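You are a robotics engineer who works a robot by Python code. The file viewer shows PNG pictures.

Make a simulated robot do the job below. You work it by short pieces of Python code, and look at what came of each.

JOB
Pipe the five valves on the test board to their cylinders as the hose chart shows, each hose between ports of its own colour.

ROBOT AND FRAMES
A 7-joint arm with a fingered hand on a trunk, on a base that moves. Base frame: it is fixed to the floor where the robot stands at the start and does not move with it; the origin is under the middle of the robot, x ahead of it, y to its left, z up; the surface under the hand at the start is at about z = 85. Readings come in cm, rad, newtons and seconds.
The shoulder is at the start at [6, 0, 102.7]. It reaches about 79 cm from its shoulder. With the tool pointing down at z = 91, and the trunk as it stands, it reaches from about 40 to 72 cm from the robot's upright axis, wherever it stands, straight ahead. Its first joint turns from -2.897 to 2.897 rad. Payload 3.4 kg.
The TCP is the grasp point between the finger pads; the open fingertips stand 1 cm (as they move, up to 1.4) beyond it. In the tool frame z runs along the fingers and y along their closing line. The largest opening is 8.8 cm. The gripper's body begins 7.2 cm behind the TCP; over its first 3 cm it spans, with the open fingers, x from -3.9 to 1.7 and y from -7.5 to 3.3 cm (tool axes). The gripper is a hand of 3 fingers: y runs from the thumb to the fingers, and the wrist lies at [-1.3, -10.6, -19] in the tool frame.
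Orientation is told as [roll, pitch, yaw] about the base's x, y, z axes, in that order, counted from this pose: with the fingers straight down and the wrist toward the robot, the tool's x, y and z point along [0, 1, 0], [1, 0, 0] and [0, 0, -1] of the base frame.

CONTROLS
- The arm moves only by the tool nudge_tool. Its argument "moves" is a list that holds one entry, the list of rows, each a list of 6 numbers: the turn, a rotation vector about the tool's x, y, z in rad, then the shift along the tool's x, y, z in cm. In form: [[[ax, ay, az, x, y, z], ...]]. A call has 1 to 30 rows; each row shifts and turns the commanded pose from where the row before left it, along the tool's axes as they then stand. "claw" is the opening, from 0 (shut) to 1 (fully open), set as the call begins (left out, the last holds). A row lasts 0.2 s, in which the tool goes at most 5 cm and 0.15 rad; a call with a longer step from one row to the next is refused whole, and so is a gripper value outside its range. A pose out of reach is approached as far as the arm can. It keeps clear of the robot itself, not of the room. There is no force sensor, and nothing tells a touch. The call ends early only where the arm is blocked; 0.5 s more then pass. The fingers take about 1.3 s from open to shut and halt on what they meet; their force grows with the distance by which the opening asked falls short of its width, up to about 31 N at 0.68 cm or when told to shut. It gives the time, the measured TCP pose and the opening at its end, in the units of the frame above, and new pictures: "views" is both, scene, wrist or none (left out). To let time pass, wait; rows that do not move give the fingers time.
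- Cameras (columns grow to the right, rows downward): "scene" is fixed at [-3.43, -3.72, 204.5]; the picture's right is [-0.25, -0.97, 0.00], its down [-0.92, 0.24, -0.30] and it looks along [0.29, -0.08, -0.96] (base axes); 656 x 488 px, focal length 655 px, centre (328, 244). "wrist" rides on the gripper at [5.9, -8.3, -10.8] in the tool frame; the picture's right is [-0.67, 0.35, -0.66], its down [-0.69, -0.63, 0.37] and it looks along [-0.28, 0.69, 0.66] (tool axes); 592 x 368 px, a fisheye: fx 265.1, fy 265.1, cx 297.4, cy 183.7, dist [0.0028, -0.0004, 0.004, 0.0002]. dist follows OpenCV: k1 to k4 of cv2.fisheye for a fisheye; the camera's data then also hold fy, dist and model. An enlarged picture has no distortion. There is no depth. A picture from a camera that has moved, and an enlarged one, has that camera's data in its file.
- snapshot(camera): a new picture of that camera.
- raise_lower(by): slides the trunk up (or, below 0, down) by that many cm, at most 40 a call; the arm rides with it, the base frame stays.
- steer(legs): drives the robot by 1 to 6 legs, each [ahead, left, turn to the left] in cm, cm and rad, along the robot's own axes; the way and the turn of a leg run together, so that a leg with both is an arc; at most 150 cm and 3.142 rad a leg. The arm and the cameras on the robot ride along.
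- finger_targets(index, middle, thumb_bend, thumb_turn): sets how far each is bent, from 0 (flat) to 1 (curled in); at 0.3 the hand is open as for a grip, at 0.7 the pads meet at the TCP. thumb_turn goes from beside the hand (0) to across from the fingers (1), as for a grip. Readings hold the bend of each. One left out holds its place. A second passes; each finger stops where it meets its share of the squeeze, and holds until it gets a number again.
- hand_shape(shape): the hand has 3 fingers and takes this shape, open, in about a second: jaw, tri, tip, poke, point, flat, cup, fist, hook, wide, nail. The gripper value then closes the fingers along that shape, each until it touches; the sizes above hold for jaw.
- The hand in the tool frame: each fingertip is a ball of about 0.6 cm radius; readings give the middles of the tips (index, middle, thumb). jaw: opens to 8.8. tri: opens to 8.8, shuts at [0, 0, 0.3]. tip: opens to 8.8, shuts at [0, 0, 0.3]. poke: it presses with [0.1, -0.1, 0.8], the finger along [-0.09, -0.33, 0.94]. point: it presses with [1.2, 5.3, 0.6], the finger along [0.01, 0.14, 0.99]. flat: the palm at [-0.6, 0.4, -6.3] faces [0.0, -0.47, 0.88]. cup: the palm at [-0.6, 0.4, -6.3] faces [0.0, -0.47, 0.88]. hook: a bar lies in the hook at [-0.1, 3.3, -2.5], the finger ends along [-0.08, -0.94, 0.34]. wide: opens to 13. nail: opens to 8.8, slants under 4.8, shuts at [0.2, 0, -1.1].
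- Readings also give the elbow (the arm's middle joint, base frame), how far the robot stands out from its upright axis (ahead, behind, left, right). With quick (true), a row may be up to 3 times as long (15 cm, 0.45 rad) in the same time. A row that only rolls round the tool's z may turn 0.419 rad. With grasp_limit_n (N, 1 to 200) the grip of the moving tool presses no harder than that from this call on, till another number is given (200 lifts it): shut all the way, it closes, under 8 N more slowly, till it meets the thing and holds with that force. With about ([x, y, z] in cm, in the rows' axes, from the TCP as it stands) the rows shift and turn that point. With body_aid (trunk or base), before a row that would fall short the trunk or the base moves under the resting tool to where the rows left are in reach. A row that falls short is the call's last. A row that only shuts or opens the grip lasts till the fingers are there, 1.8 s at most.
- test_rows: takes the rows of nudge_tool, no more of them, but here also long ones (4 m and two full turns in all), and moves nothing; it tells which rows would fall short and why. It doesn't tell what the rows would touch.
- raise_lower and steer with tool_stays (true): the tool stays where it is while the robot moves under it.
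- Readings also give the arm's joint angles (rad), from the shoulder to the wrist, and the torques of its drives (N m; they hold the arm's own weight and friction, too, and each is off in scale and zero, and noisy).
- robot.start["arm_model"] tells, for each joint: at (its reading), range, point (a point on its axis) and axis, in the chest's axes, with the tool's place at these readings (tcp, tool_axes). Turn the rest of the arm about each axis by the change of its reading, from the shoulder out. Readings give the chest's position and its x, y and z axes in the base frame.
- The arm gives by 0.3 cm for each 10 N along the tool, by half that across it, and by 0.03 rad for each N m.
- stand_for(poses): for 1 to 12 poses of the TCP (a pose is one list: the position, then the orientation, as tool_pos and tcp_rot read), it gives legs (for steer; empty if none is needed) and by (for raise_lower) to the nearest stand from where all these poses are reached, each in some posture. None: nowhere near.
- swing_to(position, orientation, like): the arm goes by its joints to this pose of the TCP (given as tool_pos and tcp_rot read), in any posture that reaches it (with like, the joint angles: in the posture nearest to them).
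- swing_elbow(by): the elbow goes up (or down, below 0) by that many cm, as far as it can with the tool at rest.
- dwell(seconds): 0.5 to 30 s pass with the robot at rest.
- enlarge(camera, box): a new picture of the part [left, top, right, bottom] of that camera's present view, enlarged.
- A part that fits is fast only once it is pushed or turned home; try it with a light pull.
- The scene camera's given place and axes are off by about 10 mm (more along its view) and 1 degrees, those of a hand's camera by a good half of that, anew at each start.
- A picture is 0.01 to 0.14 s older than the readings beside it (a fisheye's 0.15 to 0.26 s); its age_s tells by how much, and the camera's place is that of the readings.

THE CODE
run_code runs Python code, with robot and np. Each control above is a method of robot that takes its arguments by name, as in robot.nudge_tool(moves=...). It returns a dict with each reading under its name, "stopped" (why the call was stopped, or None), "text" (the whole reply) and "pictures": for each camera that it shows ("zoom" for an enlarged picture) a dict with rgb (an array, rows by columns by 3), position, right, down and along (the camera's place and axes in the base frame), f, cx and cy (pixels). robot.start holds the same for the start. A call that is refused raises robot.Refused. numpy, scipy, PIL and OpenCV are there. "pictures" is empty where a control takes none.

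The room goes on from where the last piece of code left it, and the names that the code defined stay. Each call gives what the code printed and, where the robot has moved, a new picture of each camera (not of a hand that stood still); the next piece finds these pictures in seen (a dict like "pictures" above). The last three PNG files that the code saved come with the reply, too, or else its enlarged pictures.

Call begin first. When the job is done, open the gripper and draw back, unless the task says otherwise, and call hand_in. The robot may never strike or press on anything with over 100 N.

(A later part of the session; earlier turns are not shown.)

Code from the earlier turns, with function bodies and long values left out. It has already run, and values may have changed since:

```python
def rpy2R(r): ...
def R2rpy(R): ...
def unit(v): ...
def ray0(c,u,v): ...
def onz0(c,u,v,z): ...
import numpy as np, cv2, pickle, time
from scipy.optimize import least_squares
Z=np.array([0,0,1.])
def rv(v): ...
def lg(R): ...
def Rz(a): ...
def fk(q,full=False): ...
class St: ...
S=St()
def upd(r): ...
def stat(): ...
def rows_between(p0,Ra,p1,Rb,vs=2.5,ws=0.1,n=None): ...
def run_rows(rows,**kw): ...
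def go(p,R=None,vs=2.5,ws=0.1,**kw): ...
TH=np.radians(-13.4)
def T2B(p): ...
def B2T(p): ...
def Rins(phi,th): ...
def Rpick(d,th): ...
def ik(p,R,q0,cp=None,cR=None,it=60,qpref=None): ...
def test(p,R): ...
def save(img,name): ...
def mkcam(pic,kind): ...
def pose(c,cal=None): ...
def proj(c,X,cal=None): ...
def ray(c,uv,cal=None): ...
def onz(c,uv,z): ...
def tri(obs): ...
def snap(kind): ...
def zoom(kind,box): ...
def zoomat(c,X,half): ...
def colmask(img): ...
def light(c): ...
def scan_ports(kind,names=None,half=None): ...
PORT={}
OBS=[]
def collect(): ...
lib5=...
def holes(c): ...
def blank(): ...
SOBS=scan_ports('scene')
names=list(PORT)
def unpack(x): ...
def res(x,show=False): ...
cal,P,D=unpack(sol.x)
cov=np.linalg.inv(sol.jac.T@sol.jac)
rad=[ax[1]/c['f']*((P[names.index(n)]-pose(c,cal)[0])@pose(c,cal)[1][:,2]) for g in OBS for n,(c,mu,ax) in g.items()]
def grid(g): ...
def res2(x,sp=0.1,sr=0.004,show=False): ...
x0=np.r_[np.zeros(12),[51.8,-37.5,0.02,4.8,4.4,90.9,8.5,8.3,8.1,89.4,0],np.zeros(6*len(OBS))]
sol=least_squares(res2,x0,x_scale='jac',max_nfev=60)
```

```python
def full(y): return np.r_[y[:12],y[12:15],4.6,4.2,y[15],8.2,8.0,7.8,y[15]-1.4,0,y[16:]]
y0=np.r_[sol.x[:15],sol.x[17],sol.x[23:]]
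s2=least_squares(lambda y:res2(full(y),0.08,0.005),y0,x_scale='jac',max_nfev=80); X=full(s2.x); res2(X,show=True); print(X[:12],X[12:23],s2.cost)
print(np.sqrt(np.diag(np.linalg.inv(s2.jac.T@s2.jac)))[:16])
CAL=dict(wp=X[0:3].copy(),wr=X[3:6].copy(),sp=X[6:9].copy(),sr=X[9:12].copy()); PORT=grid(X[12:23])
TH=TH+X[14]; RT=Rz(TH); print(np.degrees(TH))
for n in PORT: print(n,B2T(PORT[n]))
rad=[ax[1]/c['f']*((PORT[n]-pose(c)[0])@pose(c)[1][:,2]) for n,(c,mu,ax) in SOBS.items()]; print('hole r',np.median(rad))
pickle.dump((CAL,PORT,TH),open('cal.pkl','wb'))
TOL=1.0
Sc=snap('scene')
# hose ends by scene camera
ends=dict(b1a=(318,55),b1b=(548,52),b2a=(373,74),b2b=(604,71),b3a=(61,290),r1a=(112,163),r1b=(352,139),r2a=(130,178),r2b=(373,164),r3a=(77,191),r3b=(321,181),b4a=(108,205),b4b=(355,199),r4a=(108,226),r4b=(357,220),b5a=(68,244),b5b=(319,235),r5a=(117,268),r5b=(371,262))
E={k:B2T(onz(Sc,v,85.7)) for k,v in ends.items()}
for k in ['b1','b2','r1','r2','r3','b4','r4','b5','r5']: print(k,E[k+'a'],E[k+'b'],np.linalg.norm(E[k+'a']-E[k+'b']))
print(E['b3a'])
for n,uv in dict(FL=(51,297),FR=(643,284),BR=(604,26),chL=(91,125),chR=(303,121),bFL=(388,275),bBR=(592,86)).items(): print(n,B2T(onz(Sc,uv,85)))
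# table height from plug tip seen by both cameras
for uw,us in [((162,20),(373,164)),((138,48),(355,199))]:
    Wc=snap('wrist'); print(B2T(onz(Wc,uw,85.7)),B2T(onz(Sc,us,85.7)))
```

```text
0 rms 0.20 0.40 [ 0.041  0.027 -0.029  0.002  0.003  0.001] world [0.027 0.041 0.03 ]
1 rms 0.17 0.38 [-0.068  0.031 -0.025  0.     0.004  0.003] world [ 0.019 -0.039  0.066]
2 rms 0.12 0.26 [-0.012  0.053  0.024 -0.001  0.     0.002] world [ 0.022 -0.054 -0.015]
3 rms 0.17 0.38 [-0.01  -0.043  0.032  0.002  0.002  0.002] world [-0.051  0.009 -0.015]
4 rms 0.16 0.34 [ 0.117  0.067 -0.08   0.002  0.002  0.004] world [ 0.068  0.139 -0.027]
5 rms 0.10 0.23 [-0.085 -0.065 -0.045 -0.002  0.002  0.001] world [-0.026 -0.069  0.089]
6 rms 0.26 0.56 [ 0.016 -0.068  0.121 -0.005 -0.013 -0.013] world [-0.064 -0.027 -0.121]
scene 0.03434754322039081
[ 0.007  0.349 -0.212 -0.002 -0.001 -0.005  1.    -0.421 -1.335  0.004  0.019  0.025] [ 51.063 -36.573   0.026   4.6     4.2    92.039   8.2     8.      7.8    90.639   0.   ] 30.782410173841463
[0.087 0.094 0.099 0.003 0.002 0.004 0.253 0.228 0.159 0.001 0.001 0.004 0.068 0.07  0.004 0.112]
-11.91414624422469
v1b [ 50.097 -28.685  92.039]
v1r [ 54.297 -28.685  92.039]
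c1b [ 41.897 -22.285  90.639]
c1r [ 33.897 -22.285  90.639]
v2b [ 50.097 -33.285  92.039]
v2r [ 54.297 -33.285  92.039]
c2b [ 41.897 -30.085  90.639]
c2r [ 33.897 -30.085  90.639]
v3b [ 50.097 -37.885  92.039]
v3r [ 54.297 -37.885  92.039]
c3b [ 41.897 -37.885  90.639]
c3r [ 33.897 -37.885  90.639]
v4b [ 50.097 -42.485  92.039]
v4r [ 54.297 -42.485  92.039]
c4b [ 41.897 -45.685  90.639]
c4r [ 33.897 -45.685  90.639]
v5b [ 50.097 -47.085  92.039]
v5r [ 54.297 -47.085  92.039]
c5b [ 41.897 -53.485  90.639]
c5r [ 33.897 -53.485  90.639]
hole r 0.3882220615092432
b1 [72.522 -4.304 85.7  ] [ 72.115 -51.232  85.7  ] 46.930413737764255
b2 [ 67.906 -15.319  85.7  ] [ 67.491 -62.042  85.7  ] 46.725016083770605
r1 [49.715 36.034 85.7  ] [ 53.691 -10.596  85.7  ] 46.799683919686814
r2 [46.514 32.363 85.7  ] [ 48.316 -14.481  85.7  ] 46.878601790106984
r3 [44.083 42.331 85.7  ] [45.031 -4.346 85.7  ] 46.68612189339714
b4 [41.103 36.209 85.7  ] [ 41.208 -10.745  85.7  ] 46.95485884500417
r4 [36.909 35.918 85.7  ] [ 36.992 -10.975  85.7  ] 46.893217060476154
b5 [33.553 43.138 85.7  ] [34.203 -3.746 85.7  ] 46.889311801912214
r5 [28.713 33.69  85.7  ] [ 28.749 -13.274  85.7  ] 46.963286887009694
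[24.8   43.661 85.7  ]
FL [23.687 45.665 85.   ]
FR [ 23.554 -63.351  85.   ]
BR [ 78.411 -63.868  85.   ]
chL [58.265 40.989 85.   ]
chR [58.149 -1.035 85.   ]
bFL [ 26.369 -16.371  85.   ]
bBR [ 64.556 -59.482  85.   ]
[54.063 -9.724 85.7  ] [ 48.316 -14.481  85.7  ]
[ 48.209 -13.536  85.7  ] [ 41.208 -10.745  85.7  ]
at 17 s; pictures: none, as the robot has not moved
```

```python
def montage(ims,name='m.png',h=488):
    o=[cv2.resize(i,(int(i.shape[1]*h/i.shape[0]),h),interpolation=cv2.INTER_AREA) for i in ims]; save(np.hstack(o),name)
p=T2B((45,-22,115)); R=Rins(-100,15); print(test(p,R)[:200]); go(p,R); stat()
ims=[];imw=[]
for sh in ['jaw','tri','tip']:
    upd(robot.hand_shape(shape=sh)); upd(robot.nudge_tool(moves=[[[0]*6]],claw=0.16)); print(sh,S.w,S.r['bend'],S.r['fingertips'])
    Sc=snap('scene'); Wc=snap('wrist')
    ims.append(zoomat(Sc,S.p-3*S.R[:,2],55)['rgb']); imw.append(zoomat(Wc,S.p,55)['rgb'])
montage(ims,'a.png',400); montage(imw,'b.png',500)
```

```text
every row is in reach
fingertips at the last pose, as now bent (base frame): [[44.0, -32.7, 114.3], [43.9, -33.2, 115.7], [34.8, -29.1, 114.8]]
t 21.0 p [ 39.34 -30.78 114.9 ] rpy [-1.312, -0.001, -0.383] w 8.76 q [ 2.044 -0.787  1.276  2.    -0.494  0.325 -0.119] chest [ -0.07   0.1  102.7 ] base [0.06, -0.19, 0.0]
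jaw 1.23 [0.67, 0.65, 0.65, 1.0] [[0.51, 0.97, 0.3], [-0.92, 1.31, 0.35], [0.04, -0.96, 0.24]]
tri 1.3 [0.65, 0.64, 0.65, 1.0] [[0.73, 1.23, 0.32], [-0.67, 1.17, 0.33], [0.02, -1.17, 0.27]]
tip 1.44 [0.64, 0.93, 0.63, 1.0] [[0.0, 1.26, 0.36], [-0.7, -0.29, -3.98], [0.09, -1.28, 0.18]]
at 30 s; pictures: scene, wrist, a.png, b.png
```

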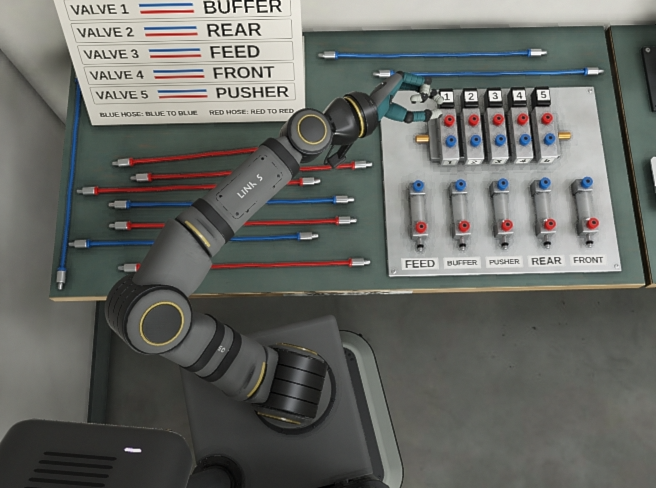

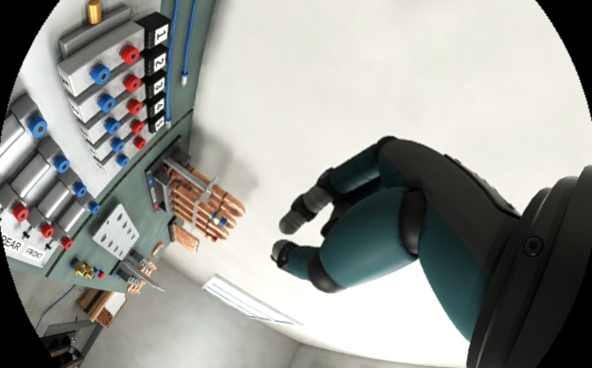

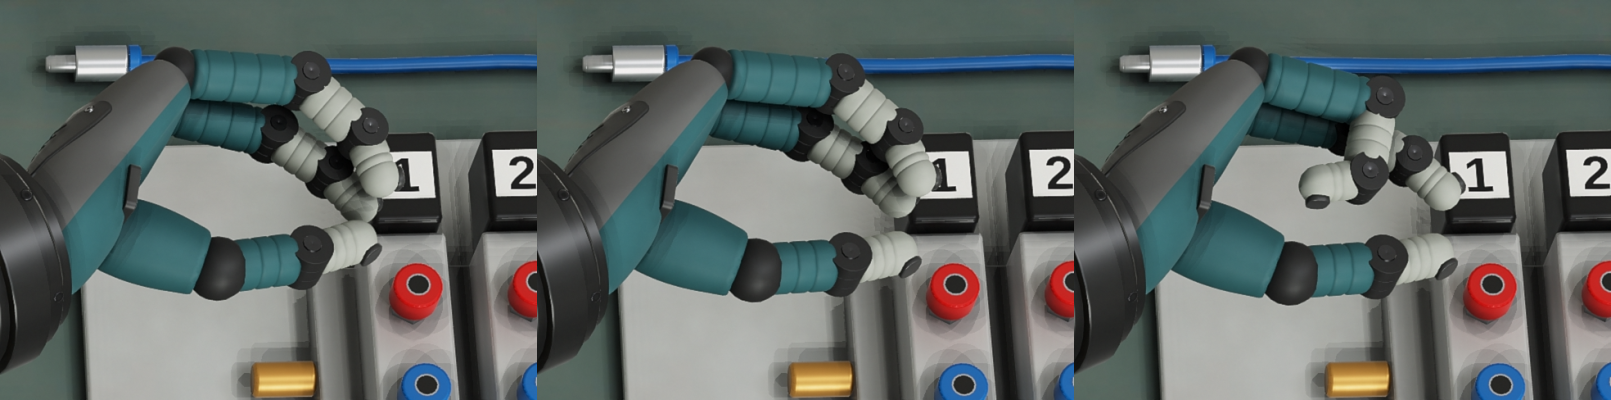

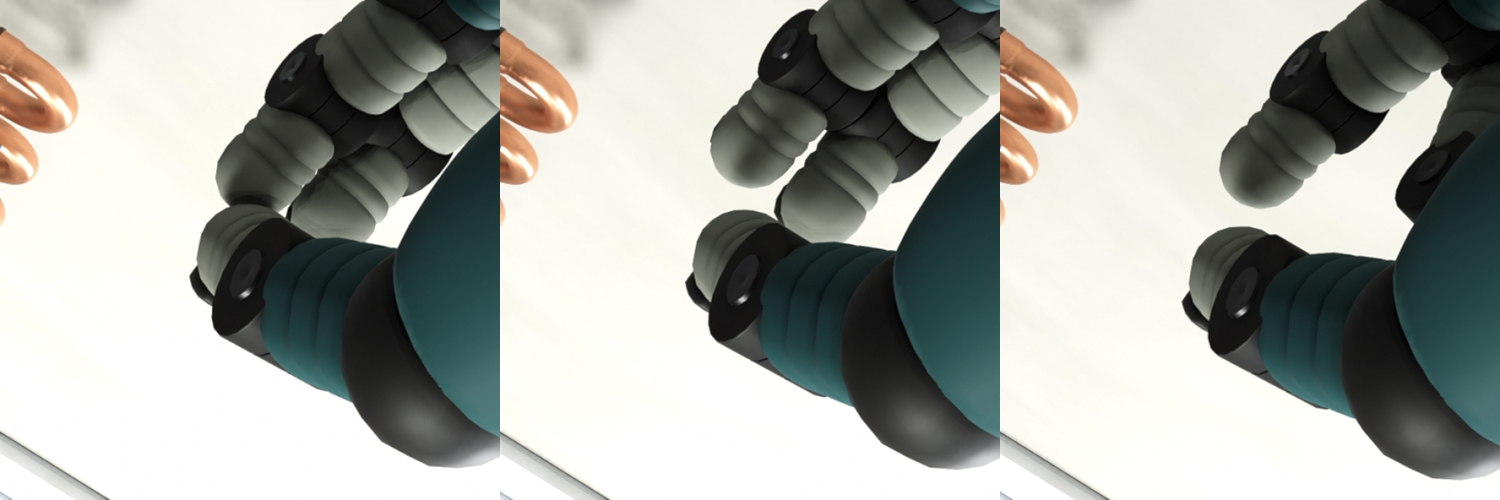

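```python
lib6=r'''
def pnp(g,show=True):
    """extra tool-frame correction of the wrist camera that fits the seen holes"""
    def f(d):
        cj=dict(CAL); cj['wp']=CAL['wp']+d[:3]; cj['wr']=CAL['wr']+d[3:]
        return np.r_[np.array([proj(c,PORT[n],cj)-mu for n,(c,mu,ax) in g.items()]).ravel()/0.4,d[:3]/0.3,d[3:]/0.008]
    s=least_squares(f,np.zeros(6),x_scale=[.1]*3+[.005]*3); d=s.x; c=list(g.values())[0][0]
    cj=dict(CAL); cj['wp']=CAL['wp']+d[:3]; cj['wr']=CAL['wr']+d[3:]
    o0,M0=pose(c); o1,M1=pose(c,cj); dR=M1@M0.T
    p=o1+dR@(c['p']-o0); R=dR@c['R']
    if show: print('pnp n',len(g),'rms %.2f'%(np.sqrt((s.fun[:-6]**2).mean())*0.4),'true-read',B2T(p-c['p']),'rot',B2T(lg(dR)))
    return p,R,cj
def elbow(): return B2T(S.r['elbow'])
'''
exec(lib6); open('lib6.py','w').write(lib6)
print(elbow())
go(T2B((44,-22,115)),Rins(-90,60))
upd(robot.swing_elbow(by=15)); print(elbow()); stat()
g=scan_ports('wrist'); pnp(g)
upd(robot.steer(legs=[[0,0,TH]])); stat()
upd(robot.steer(legs=[[0,-16,0]])); stat(); print(S.r['stands out'], B2T(S.cp))
g=scan_ports('wrist'); pnp(g)
save(np.zeros((8,8,3),np.uint8),'blank.png')
```

```text
[ 13.34   17.521 121.7  ]
[  7.428   2.773 128.7  ]
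t 32.6 p [ 38.5  -30.62 114.99] rpy [-0.523, 0.006, -0.206] w 1.56 q [ 1.442 -0.148  0.66   1.691  0.087  0.766 -0.761] chest [ -0.1    0.07 102.7 ] base [0.06, -0.19, 0.0]
pnp n 16 rms 0.11 true-read [-0.054  0.    -0.027] rot [ 0.002 -0.001 -0.002]
t 33.7 p [ 31.46 -37.99 114.87] rpy [-0.521, 0.004, -0.416] w 1.56 q [ 1.442 -0.147  0.658  1.691  0.087  0.766 -0.763] chest [ -0.09   0.08 102.7 ] base [0.06, 0.03, -0.211]
t 35.4 p [ 27.94 -53.64 114.92] rpy [-0.521, 0.004, -0.418] w 1.56 q [ 1.442 -0.148  0.66   1.691  0.086  0.766 -0.761] chest [ -3.27 -15.5  102.62] base [-3.17, -15.46, -0.208]
[42.8, 27.5, 27.3, 32.1] [  0.    -15.841 102.62 ]
pnp n 12 rms 0.05 true-read [ 0.075  0.107 -0.078] rot [ 0.001 -0.001 -0.001]
at 35 s; pictures: scene, wrist, blank.png
```

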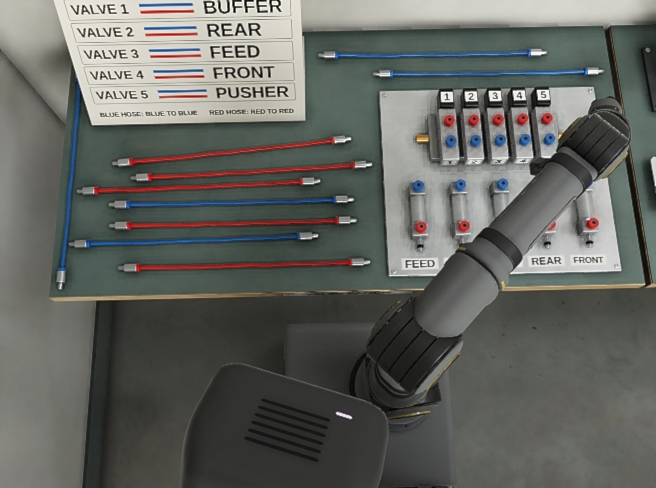

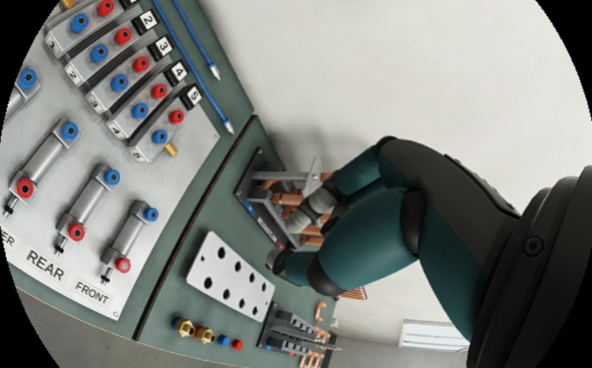

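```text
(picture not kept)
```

```python
lib7=r'''
GP=np.array([0.04,0,0.27])
def tcp_for(G,R): return np.array(G)-R@GP
# plug model, s along the axis from the sleeve's middle toward the stem tip
PL=dict(rs=0.70,s0=-1.0,s1=1.0,rt=0.325,st=2.2,rc=0.70,sc=-1.55,rh=0.3)
def circ(c,a,s,r,n=40):
    e1=unit(np.cross(a,[0.3,0.5,0.8])); e2=np.cross(a,e1); t=np.linspace(0,2*np.pi,n)
    return c+a*s+r*(np.outer(np.cos(t),e1)+np.outer(np.sin(t),e2))
def draw_plug(cam,c,a,img=None,col=(255,255,0),cal=None):
    img=np.ascontiguousarray(cam['rgb']).copy() if img is None else img; o,_=pose(cam,cal)
    def pl(P): cv2.polylines(img,[np.round((proj(cam,P,cal)-0.5)*16).astype(np.int32)],False,col,1,cv2.LINE_AA,4)
    n=unit(np.cross(a,c-o))
    for s0,s1,r in [(PL['sc'],PL['s1'],PL['rs']),(PL['s1'],PL['st'],PL['rt'])]:
        pl(circ(c,a,s0,r)); pl(circ(c,a,s1,r))
        for sg in (1,-1): pl(np.array([c+a*s0+sg*r*n,c+a*s1+sg*r*n]))
    return img
def dT(az): return T2B([np.cos(np.radians(az)),np.sin(np.radians(az)),0])
def az_of(a): t=B2T(a); return np.degrees(np.arctan2(t[1],t[0]))
'''
exec(lib7); open('lib7.py','w').write(lib7)
Sc=snap('scene'); c=T2B([72.5,-6.5,85.7]); a=dT(90); z=zoomat(Sc,c,55)
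im=draw_plug(z,c,a); u=proj(z,c).astype(int); save(cv2.resize(im[u[1]-60:u[1]+60,u[0]-110:u[0]+110],None,fx=4,fy=4,interpolation=cv2.INTER_CUBIC),'a.png')
for th in (45,30,0):
    R=Rpick(a,th); q,e,an,P=ik(tcp_for(c,R),R,S.q); print(th,q,e,an,B2T(P[3]),B2T(P[5]))
print(test(tcp_for(c,Rpick(a,45)),Rpick(a,45)))
```

```text
45 [ 0.406  1.472  1.074  0.665 -0.272  0.646 -0.047] 0.003592453490373887 7.037789153785412e-05 [ 31.187 -23.506 103.586] [ 61.902 -21.038  98.392]
30 [ 0.345  1.36   0.977  0.723 -0.556  0.629  0.179] 0.003905285017133854 6.357186458435049e-05 [ 31.351 -22.044 106.217] [ 61.903 -17.26  101.722]
0 [ 0.116  1.312  0.897  0.624 -1.16   0.833  0.491] 0.003946452451633926 7.883207219642614e-05 [ 31.92  -16.311 107.248] [ 61.904  -7.812 104.956]
every row is in reach
fingertips at the last pose, as now bent (base frame): [[70.9, -21.5, 85.7], [68.6, -24.6, 88.2], [68.2, -21.0, 85.8]]
at 35 s; pictures: scene, wrist, a.png
```

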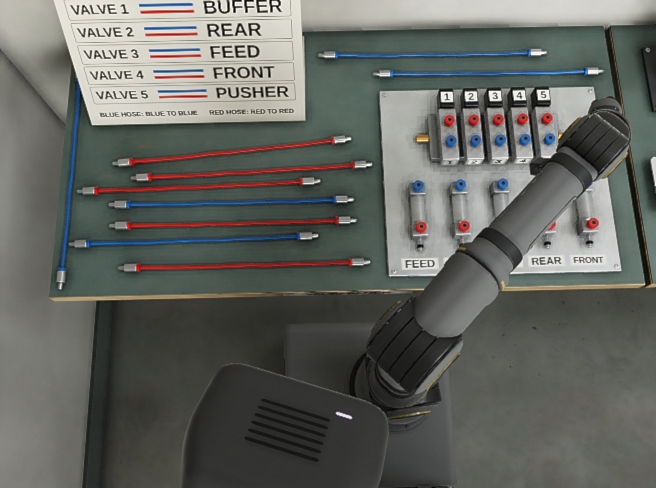

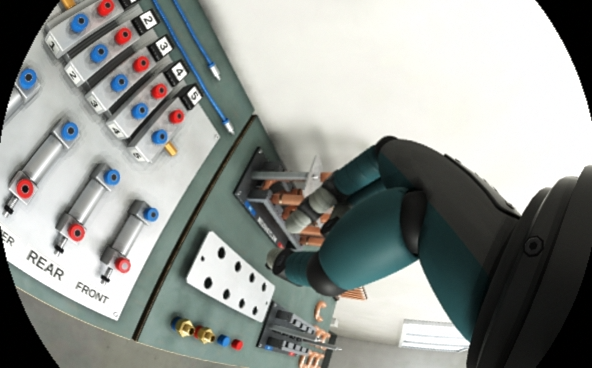

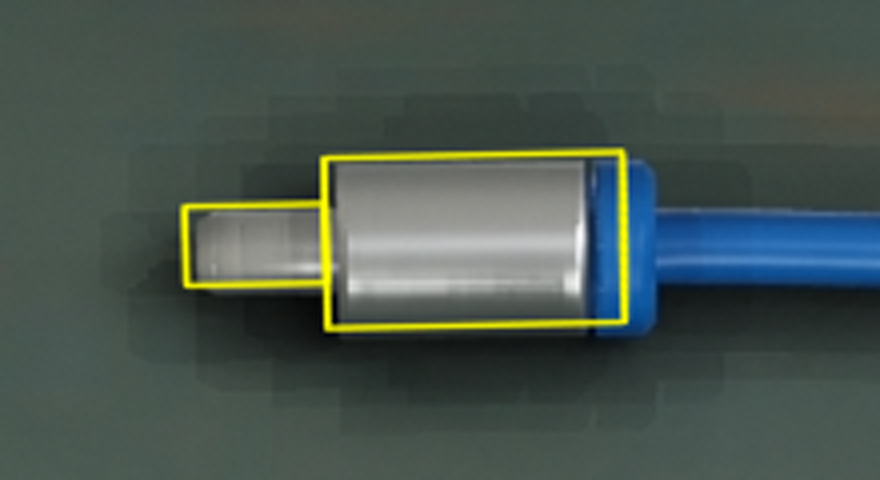

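```python
PL.update(s0=-1.1,s1=1.05,st=2.25,sc=-1.65,rs=0.72)
upd(robot.steer(legs=[[2,0,0]])); upd(robot.raise_lower(by=4))
c=T2B([72.43,-6.68,85.72]); a=dT(89); R=Rpick(a,45)
go(T2B((60,-16,112)),R); print(elbow())
go(tcp_for(c+Z*6,R),R,vs=2,claw=0.36); stat(); print(elbow())
Wc=snap('wrist'); z=zoomat(Wc,c,45); save(draw_plug(z,c,a),'a.png')
```

```text
[ 18.292 -27.404 127.8  ]
t 44.9 p [ 69.59 -21.71  92.05] rpy [0.778, -0.002, -0.224] w 3.24 q [ 0.421  1.197  0.707  0.962  0.311  0.527 -0.264] chest [ -1.28 -16.07 106.64] base [-1.34, -16.15, -0.218]
[ 32.008 -24.408 113.39 ]
at 45 s; pictures: scene, wrist, a.png
```

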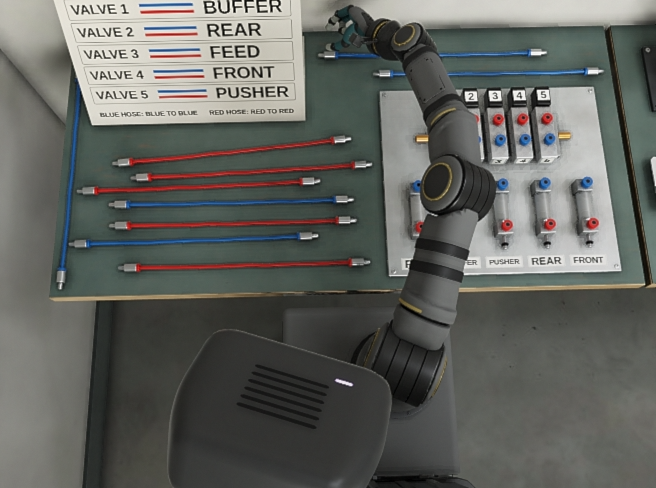

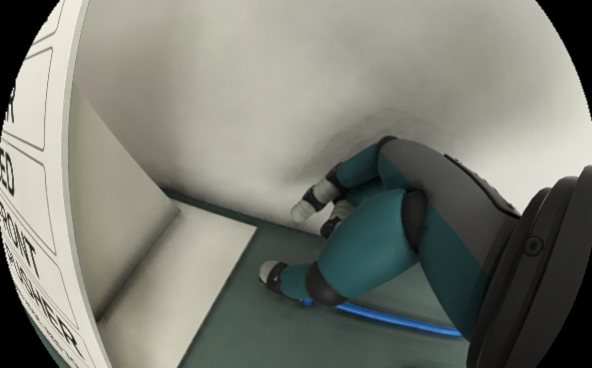

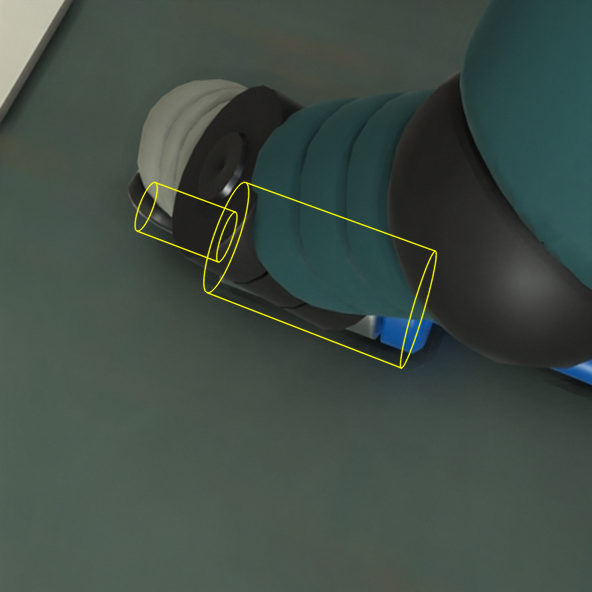

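```python
lib8=r'''
from scipy.ndimage import map_coordinates
from scipy.optimize import minimize
def plug_edges(o,c,a,P=None,parts='all'):
    P=P or PL; v=c-o; v=unit(v-a*(a@v)); n=np.cross(a,v); X=[];Tn=[];Wt=[]
    def line(s0,s1,r,k,w):
        s=np.linspace(s0,s1,k)[:,None]
        for sg in (1,-1): X.append(c+a*s+sg*r*n); Tn.append(np.tile(a,(k,1))); Wt.append(np.full(k,w))
    def arc(s,r,t0,t1,k,w):
        t=np.radians(np.linspace(t0,t1,k))[:,None]
        X.append(c+a*s+r*(np.sin(t)*n-np.cos(t)*v)); Tn.append(np.cos(t)*n+np.sin(t)*v); Wt.append(np.full(k,w))
    front=(o-c)@a>P['s1']
    line(P['s0']+0.1,P['s1']-0.1,P['rs'],14,1); line(P['s1']+0.3,P['st']-0.2,P['rt'],8,1.3)
    if parts=='all':
        line(P['sc']+0.12,P['s0']-0.1,P['rc'],3,1); arc(P['s0'],P['rs'],-75,75,12,1)
        arc(P['sc'],P['rc']-0.05,-75,75,8,0.7) if front else arc(P['sc'],P['rc']-0.05,105,255,8,0.7)
        line(P['sc']-1.0,P['sc']-0.4,P['rh'],3,0.5)
    arc(P['s1'],P['rs'],-80,80,12,1)
    arc(P['st'],P['rt']-0.07,130,230,6,1.5) if front else arc(P['st'],P['rt']-0.07,-50,50,6,1.5)
    return np.vstack(X),np.vstack(Tn),np.concatenate(Wt)
def grads(cam,sig):
    key=('g',sig)
    if key not in cam:
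        f=np.sqrt(cam['rgb'].astype(np.float32)+8); f=cv2.GaussianBlur(f,(0,0),1.0)
        gx=cv2.Sobel(f,cv2.CV_32F,1,0)/8; gy=cv2.Sobel(f,cv2.CV_32F,0,1)/8
        A=(gx*gx).sum(2); B=(gx*gy).sum(2); C=(gy*gy).sum(2); m=np.sqrt(A+C)+1e-6; k=np.tanh(m/0.6)/m**2
        cam[key]=np.dstack([cv2.GaussianBlur(x*k,(0,0),sig) for x in (A,B,C)])
    return cam[key]
def escore(cam,c,a,sig,P=None,parts='all'):
    o,_=pose(cam); X,T,Wt=plug_edges(o,c,a,P,parts); U=proj(cam,np.vstack([X,X+0.02*T])); u=U[:len(X)]; t=U[len(X):]-u; t/=np.linalg.norm(t,axis=1)[:,None]+1e-9
    G=grads(cam,sig); x=u[:,0]-0.5; y=u[:,1]-0.5; H,Wd=G.shape[:2]; ok=(x>0)&(y>0)&(x<Wd-1)&(y<H-1)
    x=np.clip(x,0,Wd-1.001); y=np.clip(y,0,H-1.001); i=x.astype(int); j=y.astype(int); fx=(x-i)[:,None]; fy=(y-j)[:,None]
    g=G[j,i]*(1-fx)*(1-fy)+G[j,i+1]*fx*(1-fy)+G[j+1,i]*(1-fx)*fy+G[j+1,i+1]*fx*fy
    nx,ny=-t[:,1],t[:,0]; s=g[:,0]*nx*nx+2*g[:,1]*nx*ny+g[:,2]*ny*ny; tt=g[:,0]+g[:,2]
    return float(((s-1.0*(tt-s))*Wt*ok).sum()/Wt.sum())
def cem(f,sd,n=120,it=12,seed=0,x0=None):
    rs=np.random.RandomState(seed); mu=np.zeros(len(sd)) if x0 is None else np.array(x0,float); C=np.diag(np.array(sd,float)**2); best=(f(mu),mu)
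    for k in range(it):
        Xs=rs.multivariate_normal(mu,C,n*(3 if k==0 else 1)); Xs[0]=best[1]; v=np.array([f(x) for x in Xs]); o=np.argsort(-v); e=Xs[o[:12]]
        best=(v[o[0]],Xs[o[0]]); mu=0.5*e.mean(0)+0.5*best[1]; C=0.7*(e-mu).T@(e-mu)/12+0.3*C*0.6
    return best
def fit_plug(cams,c,a,sd=(0.3,0.3,0.02,0.08,0.01),parts='all',coarse=True,prior=0.004):
    """sd: along, sideways, up, yaw, pitch (about the plug's own frame; 'up' is nearest to Z)"""
    a=unit(a); side=unit(np.cross(Z,a)) if abs(a[2])<0.9 else unit(np.cross(S.R[:,2],a)); up=np.cross(a,side); sd=np.array(sd,float)
    def P(x): return c+x[0]*a+x[1]*side+x[2]*up, unit(a+x[3]*side+x[4]*up)
    def f(x,sig): 
        cc,aa=P(x); return np.mean([escore(k,cc,aa,sig if k['kind']=='wrist' else max(0.7,sig/2),None,parts) for k in cams])-prior*((x/sd)**2).sum()/sig
    x=np.zeros(5)
    if coarse: x=max([cem(lambda x:f(x,4),sd,n=70,it=6,seed=s) for s in (0,1)],key=lambda b:b[0])[1]
    v,x=cem(lambda x:f(x,1.2),np.minimum(sd,[.06,.06,.06,.03,.03]),n=70,it=9,x0=x)
    cc,aa=P(x); return cc,aa,v,x
def crop(cam,img,X,half=2.8,out=420):
    u=proj(cam,X); o,M=pose(cam); h=int(half*cam['f']/((X-o)@M[:,2]))
    A=np.array([[out/(2*h),0,out/2-u[0]*out/(2*h)],[0,out/(2*h),out/2-u[1]*out/(2*h)]]); return cv2.warpAffine(img,A,(out,out),flags=cv2.INTER_CUBIC)
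def showfit(cams,c,a,name='a.png',half=2.8,out=420): save(np.hstack([crop(k,draw_plug(k,c,a),c+0.3*a,half,out) for k in cams]),name)
'''
exec(lib8); open('lib8.py','w').write(lib8)
go(tcp_for(c+Z*2.5-3.2*a,R),R,vs=1.5); stat()
Wc=snap('wrist'); zw=zoomat(Wc,c,48); Sc=snap('scene'); zs=zoomat(Sc,c,55)
t0=time.time(); c1,a1,v,x=fit_plug([zw,zs],c,a,sd=(0.3,0.3,0.3,0.06,0.02)); print(B2T(c1),az_of(a1),a1[2],v,x,time.time()-t0)
showfit([zw,zs],c1,a1,out=600)
```

```text
t 46.3 p [ 68.54 -24.81  88.28] rpy [0.788, 0.001, -0.224] w 3.24 q [ 0.475  1.302  0.73   0.906  0.312  0.562 -0.36 ] chest [ -1.27 -16.08 106.64] base [-1.34, -16.15, -0.218]
[72.614 -6.638 85.369] 90.42786833092815 0.022990074528719116 0.5636609490461226 [ 0.045 -0.183 -0.351  0.025  0.023] 3.694774866104126
at 46 s; pictures: scene, wrist, a.png
```

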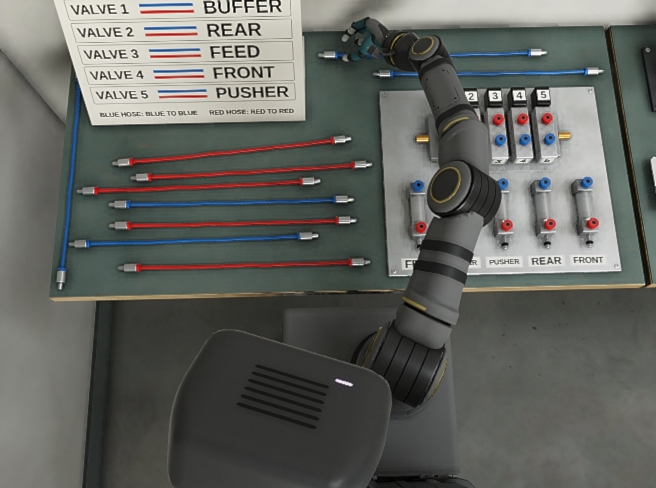

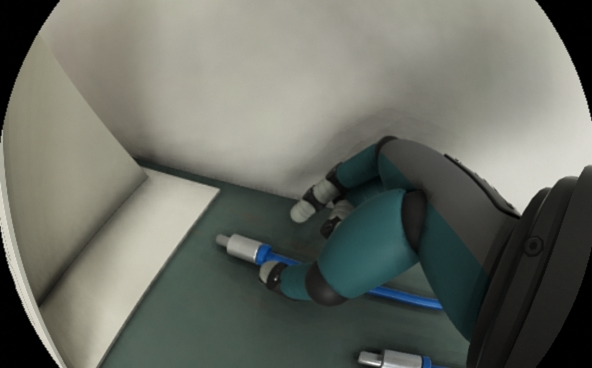

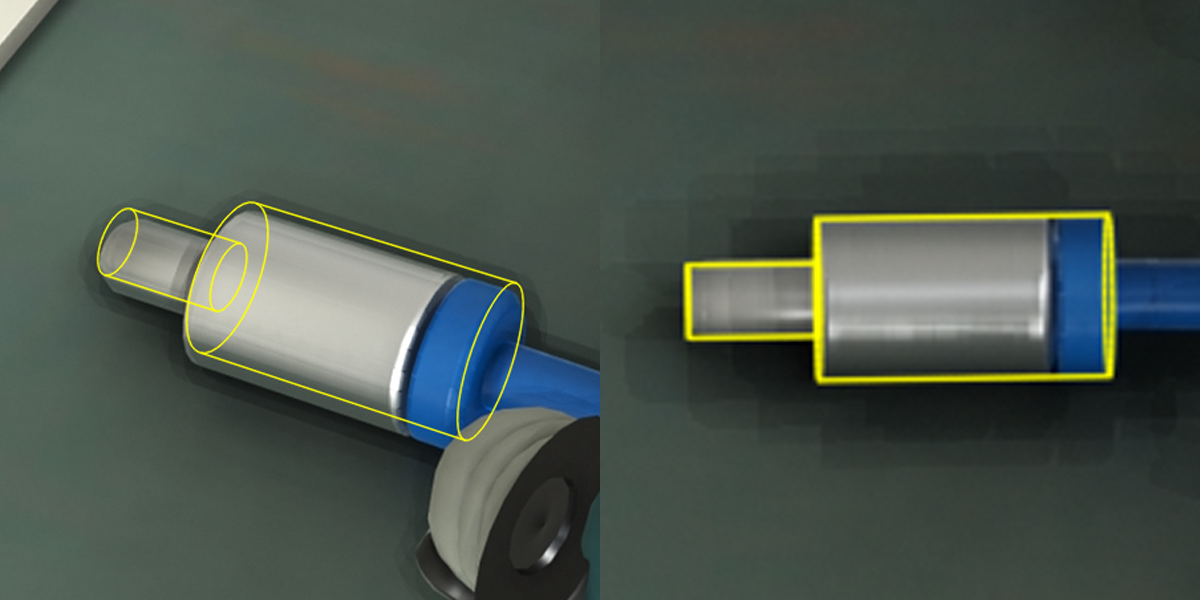

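```python
keys=['rs','s0','s1','rt','st','rc','sc','rh']
def PP(x): 
    P=dict(PL); P.update(rs=PL['rs']+x[0],s0=PL['s0']-x[1],s1=PL['s1']+x[1],rt=PL['rt']+x[2],st=PL['st']+x[3],rc=PL['rc']+x[4],sc=PL['sc']+x[5]); return P
side=np.cross(Z,a)
for cam,sig in ((zw,1.5),(zs,0.7)):
    c0=onz(cam,proj(cam,c1),85.75)
    def f(x,sg=sig): return escore(cam,c0+a*x[6]+side*x[7],unit(a+side*x[8]),sg,PP(x))
    sd=np.array([.03,.05,.02,.06,.04,.05,.06,.06,.03])
    b=max([cem(lambda x:f(x,sig*2),sd,n=200,it=10,seed=s) for s in range(2)],key=lambda b:b[0]); v,x=cem(f,sd/3,n=200,it=14,x0=b[1])
    cc=c0+a*x[6]+side*x[7]; print(v,{k:round(w,3) for k,w in PP(x).items()},B2T(cc),az_of(a+side*x[8]))
    if cam is zw: xw=x; cw=cc
    else: cs=cc
X,e=tri([(zw,proj(zw,cw)),(zs,proj(zs,cs))]); print(B2T(X),e)
old=dict(PL); PL.update(PP(xw)); showfit([zw],cw,unit(a+side*xw[8]),out=600); PL.update(old)
```

```text
0.718168816066501 {'rs': np.float64(0.714), 's0': np.float64(-1.086), 's1': np.float64(1.036), 'rt': np.float64(0.346), 'st': np.float64(2.221), 'rc': np.float64(0.721), 'sc': np.float64(-1.637), 'rh': 0.3} [72.292 -6.867 85.75 ] 89.44067175199031
0.8336674156379497 {'rs': np.float64(0.7), 's0': np.float64(-1.085), 's1': np.float64(1.035), 'rt': np.float64(0.33), 'st': np.float64(2.24), 'rc': np.float64(0.725), 'sc': np.float64(-1.643), 'rh': 0.3} [72.397 -6.638 85.75 ] 89.34605656042092
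[72.586 -6.654 85.337] [0.06054282693901682, 0.060542826939004916]
at 46 s; pictures: a.png
```

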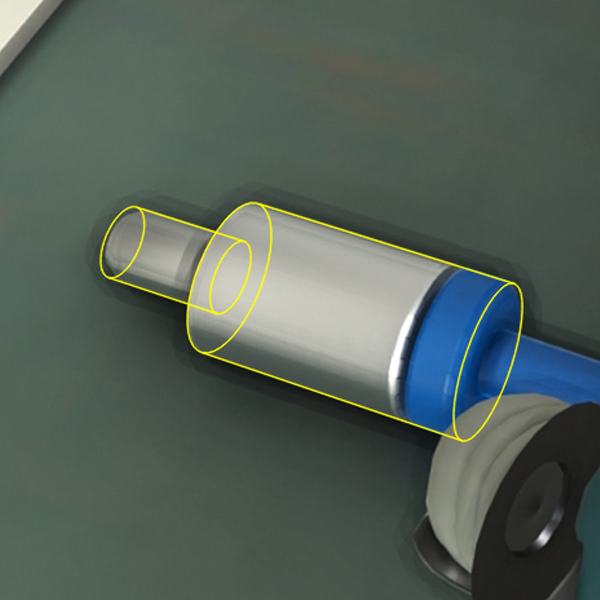

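```python
PL.update(rs=0.71,s0=-1.085,s1=1.035,rt=0.34,st=2.23,rc=0.72,sc=-1.64)
lib9=r'''
def fine(p,R,tol=0.06,n=2,**kw):
    for i in range(n):
        if np.linalg.norm(S.p-p)<tol and np.linalg.norm(lg(S.R.T@R))<0.01: break
        go(p,R,vs=0.6,ws=0.05,**kw)
def claw(v,**kw): return upd(robot.nudge_tool(moves=[[[0]*6]],claw=v,**kw))
def A_of(th): return np.array([np.cos(np.radians(th)),0,np.sin(np.radians(th))])
'''
exec(lib9); open('lib9.py','w').write(lib9)
a=dT(89.4); G=cw-0.15*a; G[2]=85.8; R=Rpick(a,45)
go(tcp_for(G+Z*1.6-0.8*a,R),R,vs=1.0); go(tcp_for(G,R),R,vs=0.6); print(B2T(S.p-tcp_for(G,R)))
Wc=snap('wrist'); z0=zoomat(Wc,G,48)
claw(0); print(S.w,S.tips,S.r['bend'])
Wc=snap('wrist'); z1=zoomat(Wc,G,48)
go(S.p+Z*5,R,vs=1.0); print(S.w,S.tips)
Wc=snap('wrist'); z2=zoomat(Wc,S.p+S.R@GP,48)
montage([z0['rgb'],z1['rgb'],z2['rgb']],'a.png',500)
```

```text
[-0.093 -0.077 -0.033]
0.85 [[ 0.14  0.94  0.34]
 [-0.7  -0.28 -4.1 ]
 [ 0.04 -1.05  0.15]] [0.66, 0.94, 0.66, 1.0]
0.78 [[ 0.14  0.94  0.34]
 [-0.73 -0.2  -4.95]
 [ 0.04 -1.05  0.15]]
at 52 s; pictures: scene, wrist, a.png
```

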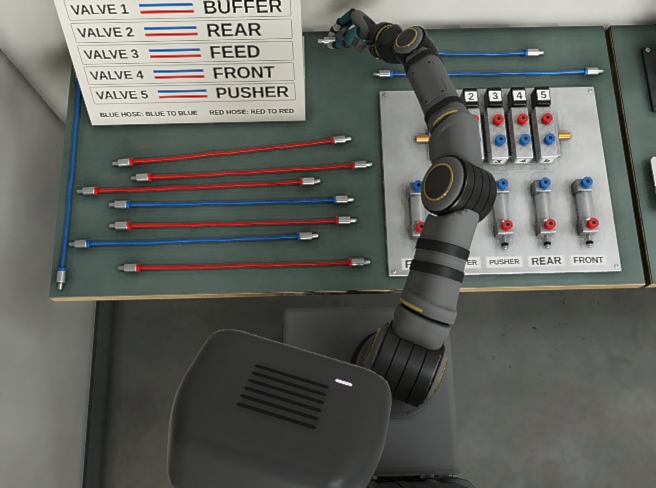

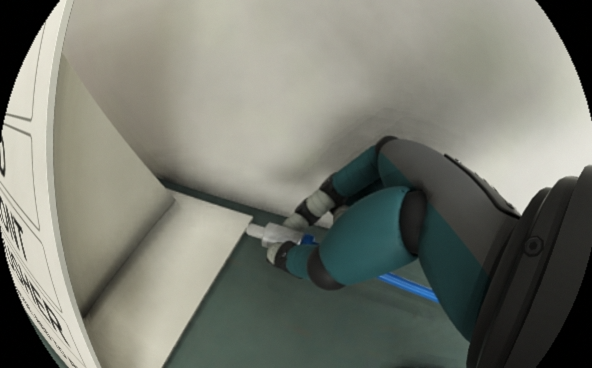

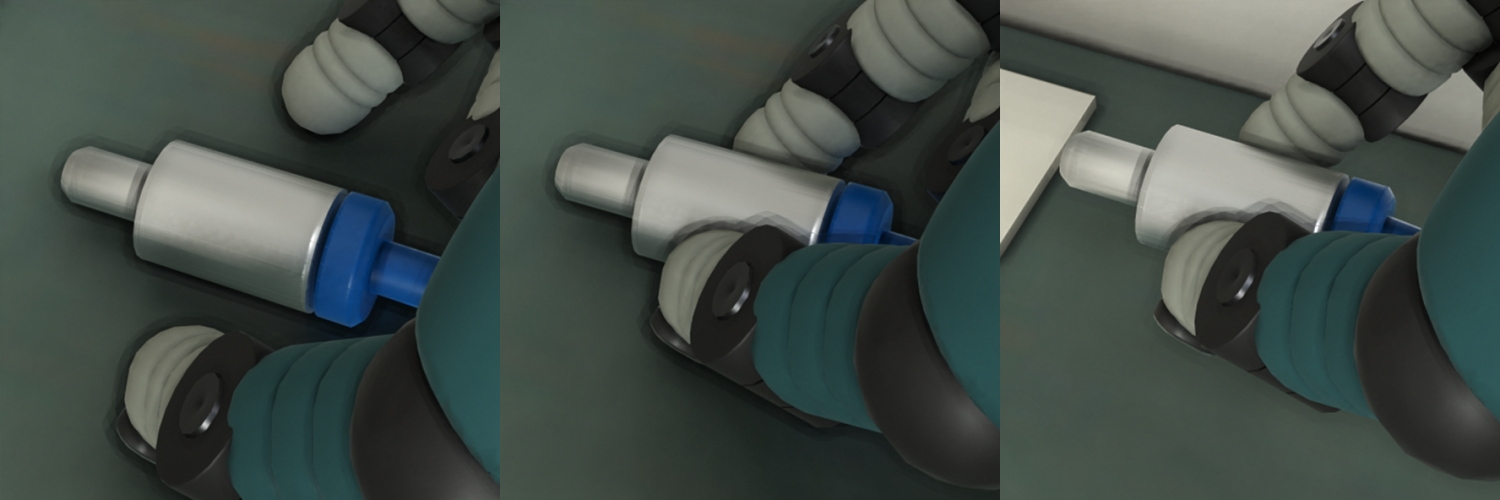

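```python
lib10=r'''
class H: c=None; a=None
def inhand(c0=None,a0=None,sd=(0.25,0.2,0.12),show=True,scene=False,name='a.png'):
    """plug pose in the tool frame from the wrist camera; the axis runs between the two finger tips"""
    mid=(S.tips[0]+S.tips[2])/2; a0=H.a if a0 is None else a0; c0=H.c if c0 is None else c0
    Wc=snap('wrist'); z=zoomat(Wc,S.p+S.R@(c0+0.5*a0),44); ey=unit(np.array([0,1.,0])-a0*a0[1]); n=np.cross(ey,a0)
    def P(x): return c0+a0*x[0]+n*x[1]+ey*x[3], unit(a0+n*x[2]+ey*x[4])
    sdv=np.array(list(sd)+[0.04,0.04])
    def f(x,sig):
        c,a=P(x); pen=0.002*((x/sdv)**2)[:3].sum()+0.004*((c[1]-mid[1])/0.06)**2+0.004*(a[1]/0.06)**2
        return escore(z,S.p+S.R@c,S.R@a,sig)-pen/sig
    b=sorted([cem(lambda x:f(x,3.5),sdv,n=80,it=7,seed=s) for s in range(3)],key=lambda b:-b[0])
    b=max([cem(lambda x:f(x,1.3),[.04,.04,.03,.04,.04],n=80,it=10,x0=k[1]) for k in b[:2]],key=lambda b:b[0])
    H.c,H.a=P(b[1]); H.z=z; H.v=b[0]
    print('inhand c',H.c,'th %.1f'%np.degrees(np.arctan2(H.a[2],H.a[0])),'ay %.3f'%H.a[1],'tip',H.c+H.a*PL['st'],'score %.2f'%b[0],'mid',mid)
    H.img=crop(z,draw_plug(z,S.p+S.R@H.c,S.R@H.a),S.p+S.R@(H.c+0.6*H.a),2.4,420)
    if show: save(H.img,name)
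'''
exec(lib10); open('lib10.py','w').write(lib10)
inhand(GP+0.15*A_of(45),A_of(45)); i1=H.img
go(T2B((70,-12,100)),S.R,vs=2); inhand(); i2=H.img
R=Rins(-90,45); go(T2B((68,-24,102)),R,vs=1.5,ws=0.08); print(elbow()); inhand(sd=(.2,.2,.25)); i3=H.img
montage([i1,i2,i3],'a.png',420); save(np.zeros((8,8,3),np.uint8),'blank.png')
```

```text
inhand c [0.277 0.18  0.286] th 44.0 ay -0.009 tip [1.881 0.16  1.834] score 0.44 mid [ 0.09  -0.055  0.245]
inhand c [0.329 0.16  0.295] th 41.3 ay -0.011 tip [2.003 0.135 1.768] score 0.27 mid [ 0.09  -0.055  0.245]
[ 27.02  -11.908 124.02 ]
inhand c [0.27  0.015 0.288] th 35.2 ay 0.003 tip [2.092 0.022 1.573] score 0.51 mid [ 0.145 -0.1    0.28 ]
at 59 s; pictures: scene, wrist, a.png, blank.png
```

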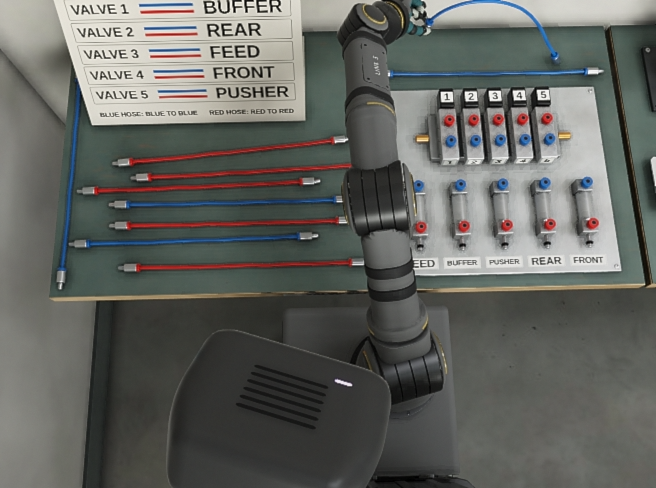

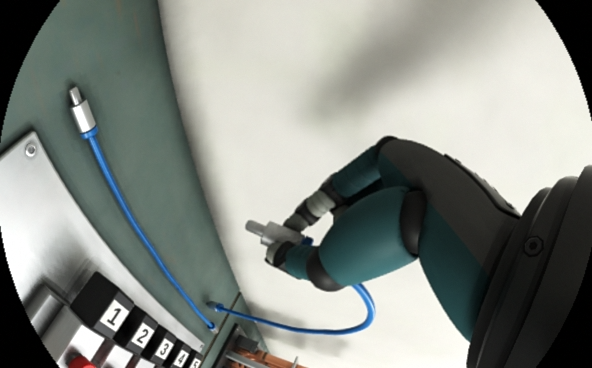

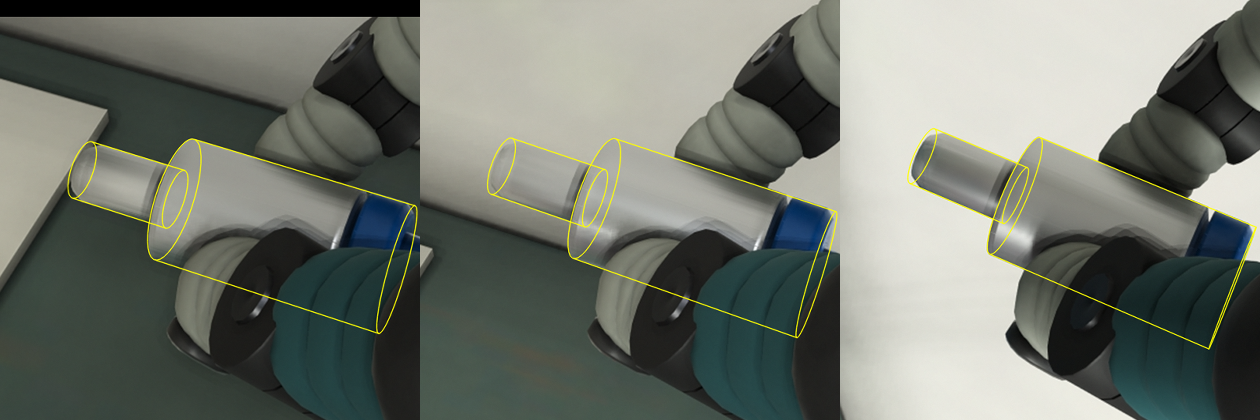

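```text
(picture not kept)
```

```python
upd(robot.dwell(seconds=8)); inhand(sd=(.1,.1,.12)); i1=H.img
Wc=snap('wrist'); Sc=snap('scene')
zs=zoom('scene',[500,15,610,97]); zw=zoom('wrist',[170,262,260,352])
X,e=tri([(Sc,(555,57)),(Wc,(216,306))]); print(B2T(X),e)
montage([i1,zs['rgb'],zw['rgb']],'a.png',488)
```

```text
inhand c [ 0.496 -0.104  0.264] th 21.7 ay -0.083 tip [ 2.561 -0.29   1.085] score 0.50 mid [ 0.365 -0.22   0.29 ]
[ 69.815 -51.811  87.41 ] [0.048379166026363524, 0.04837916602632663]
at 70 s; pictures: scene, wrist, a.png
```

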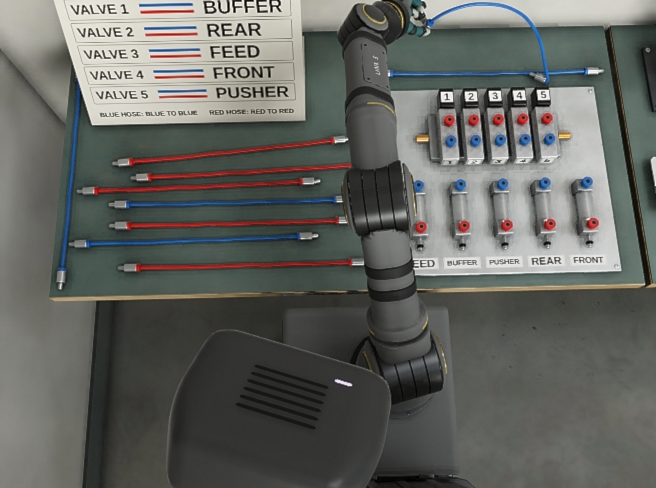

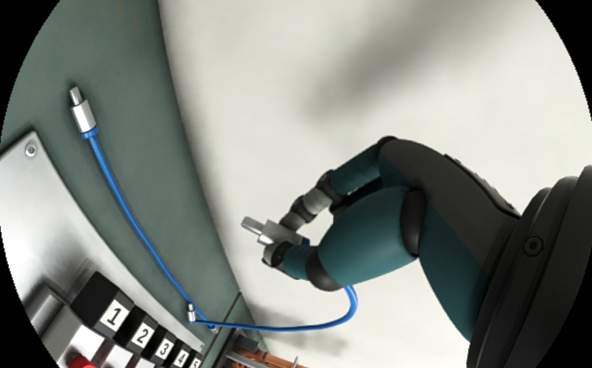

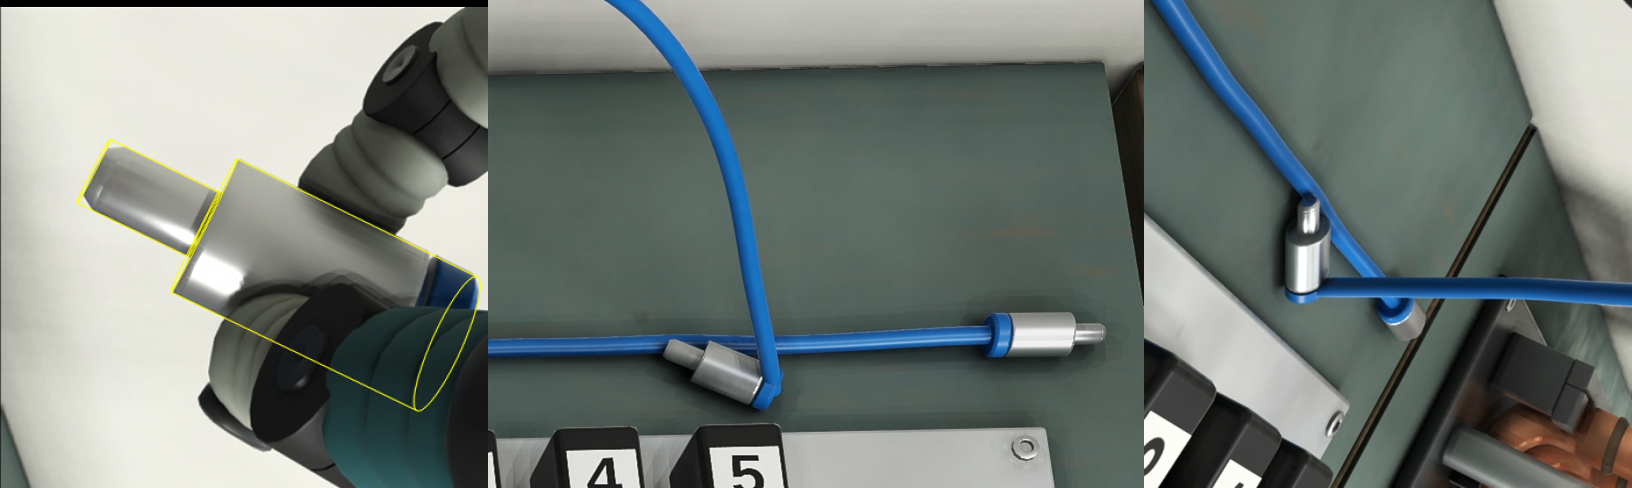

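```python
Sc=snap('scene'); z0=zoom('scene',[380,0,490,82])
R=Rpick(dT(90),30); go(T2B((66,-14,108)),R,vs=2,ws=0.1); print(elbow())
Sc=snap('scene'); z1=zoomat(Sc,S.p,55)
inhand(H.c,A_of(18),sd=(.2,.2,.2),show=False)
montage([z0['rgb'],z1['rgb'],H.img],'a.png',450)
```

```text
[ 24.639 -22.805 125.89 ]
inhand c [ 0.45  -0.145  0.404] th 15.1 ay 0.069 tip [2.598 0.009 0.984] score 0.38 mid [ 0.37  -0.185  0.29 ]
at 74 s; pictures: scene, wrist, a.png
```

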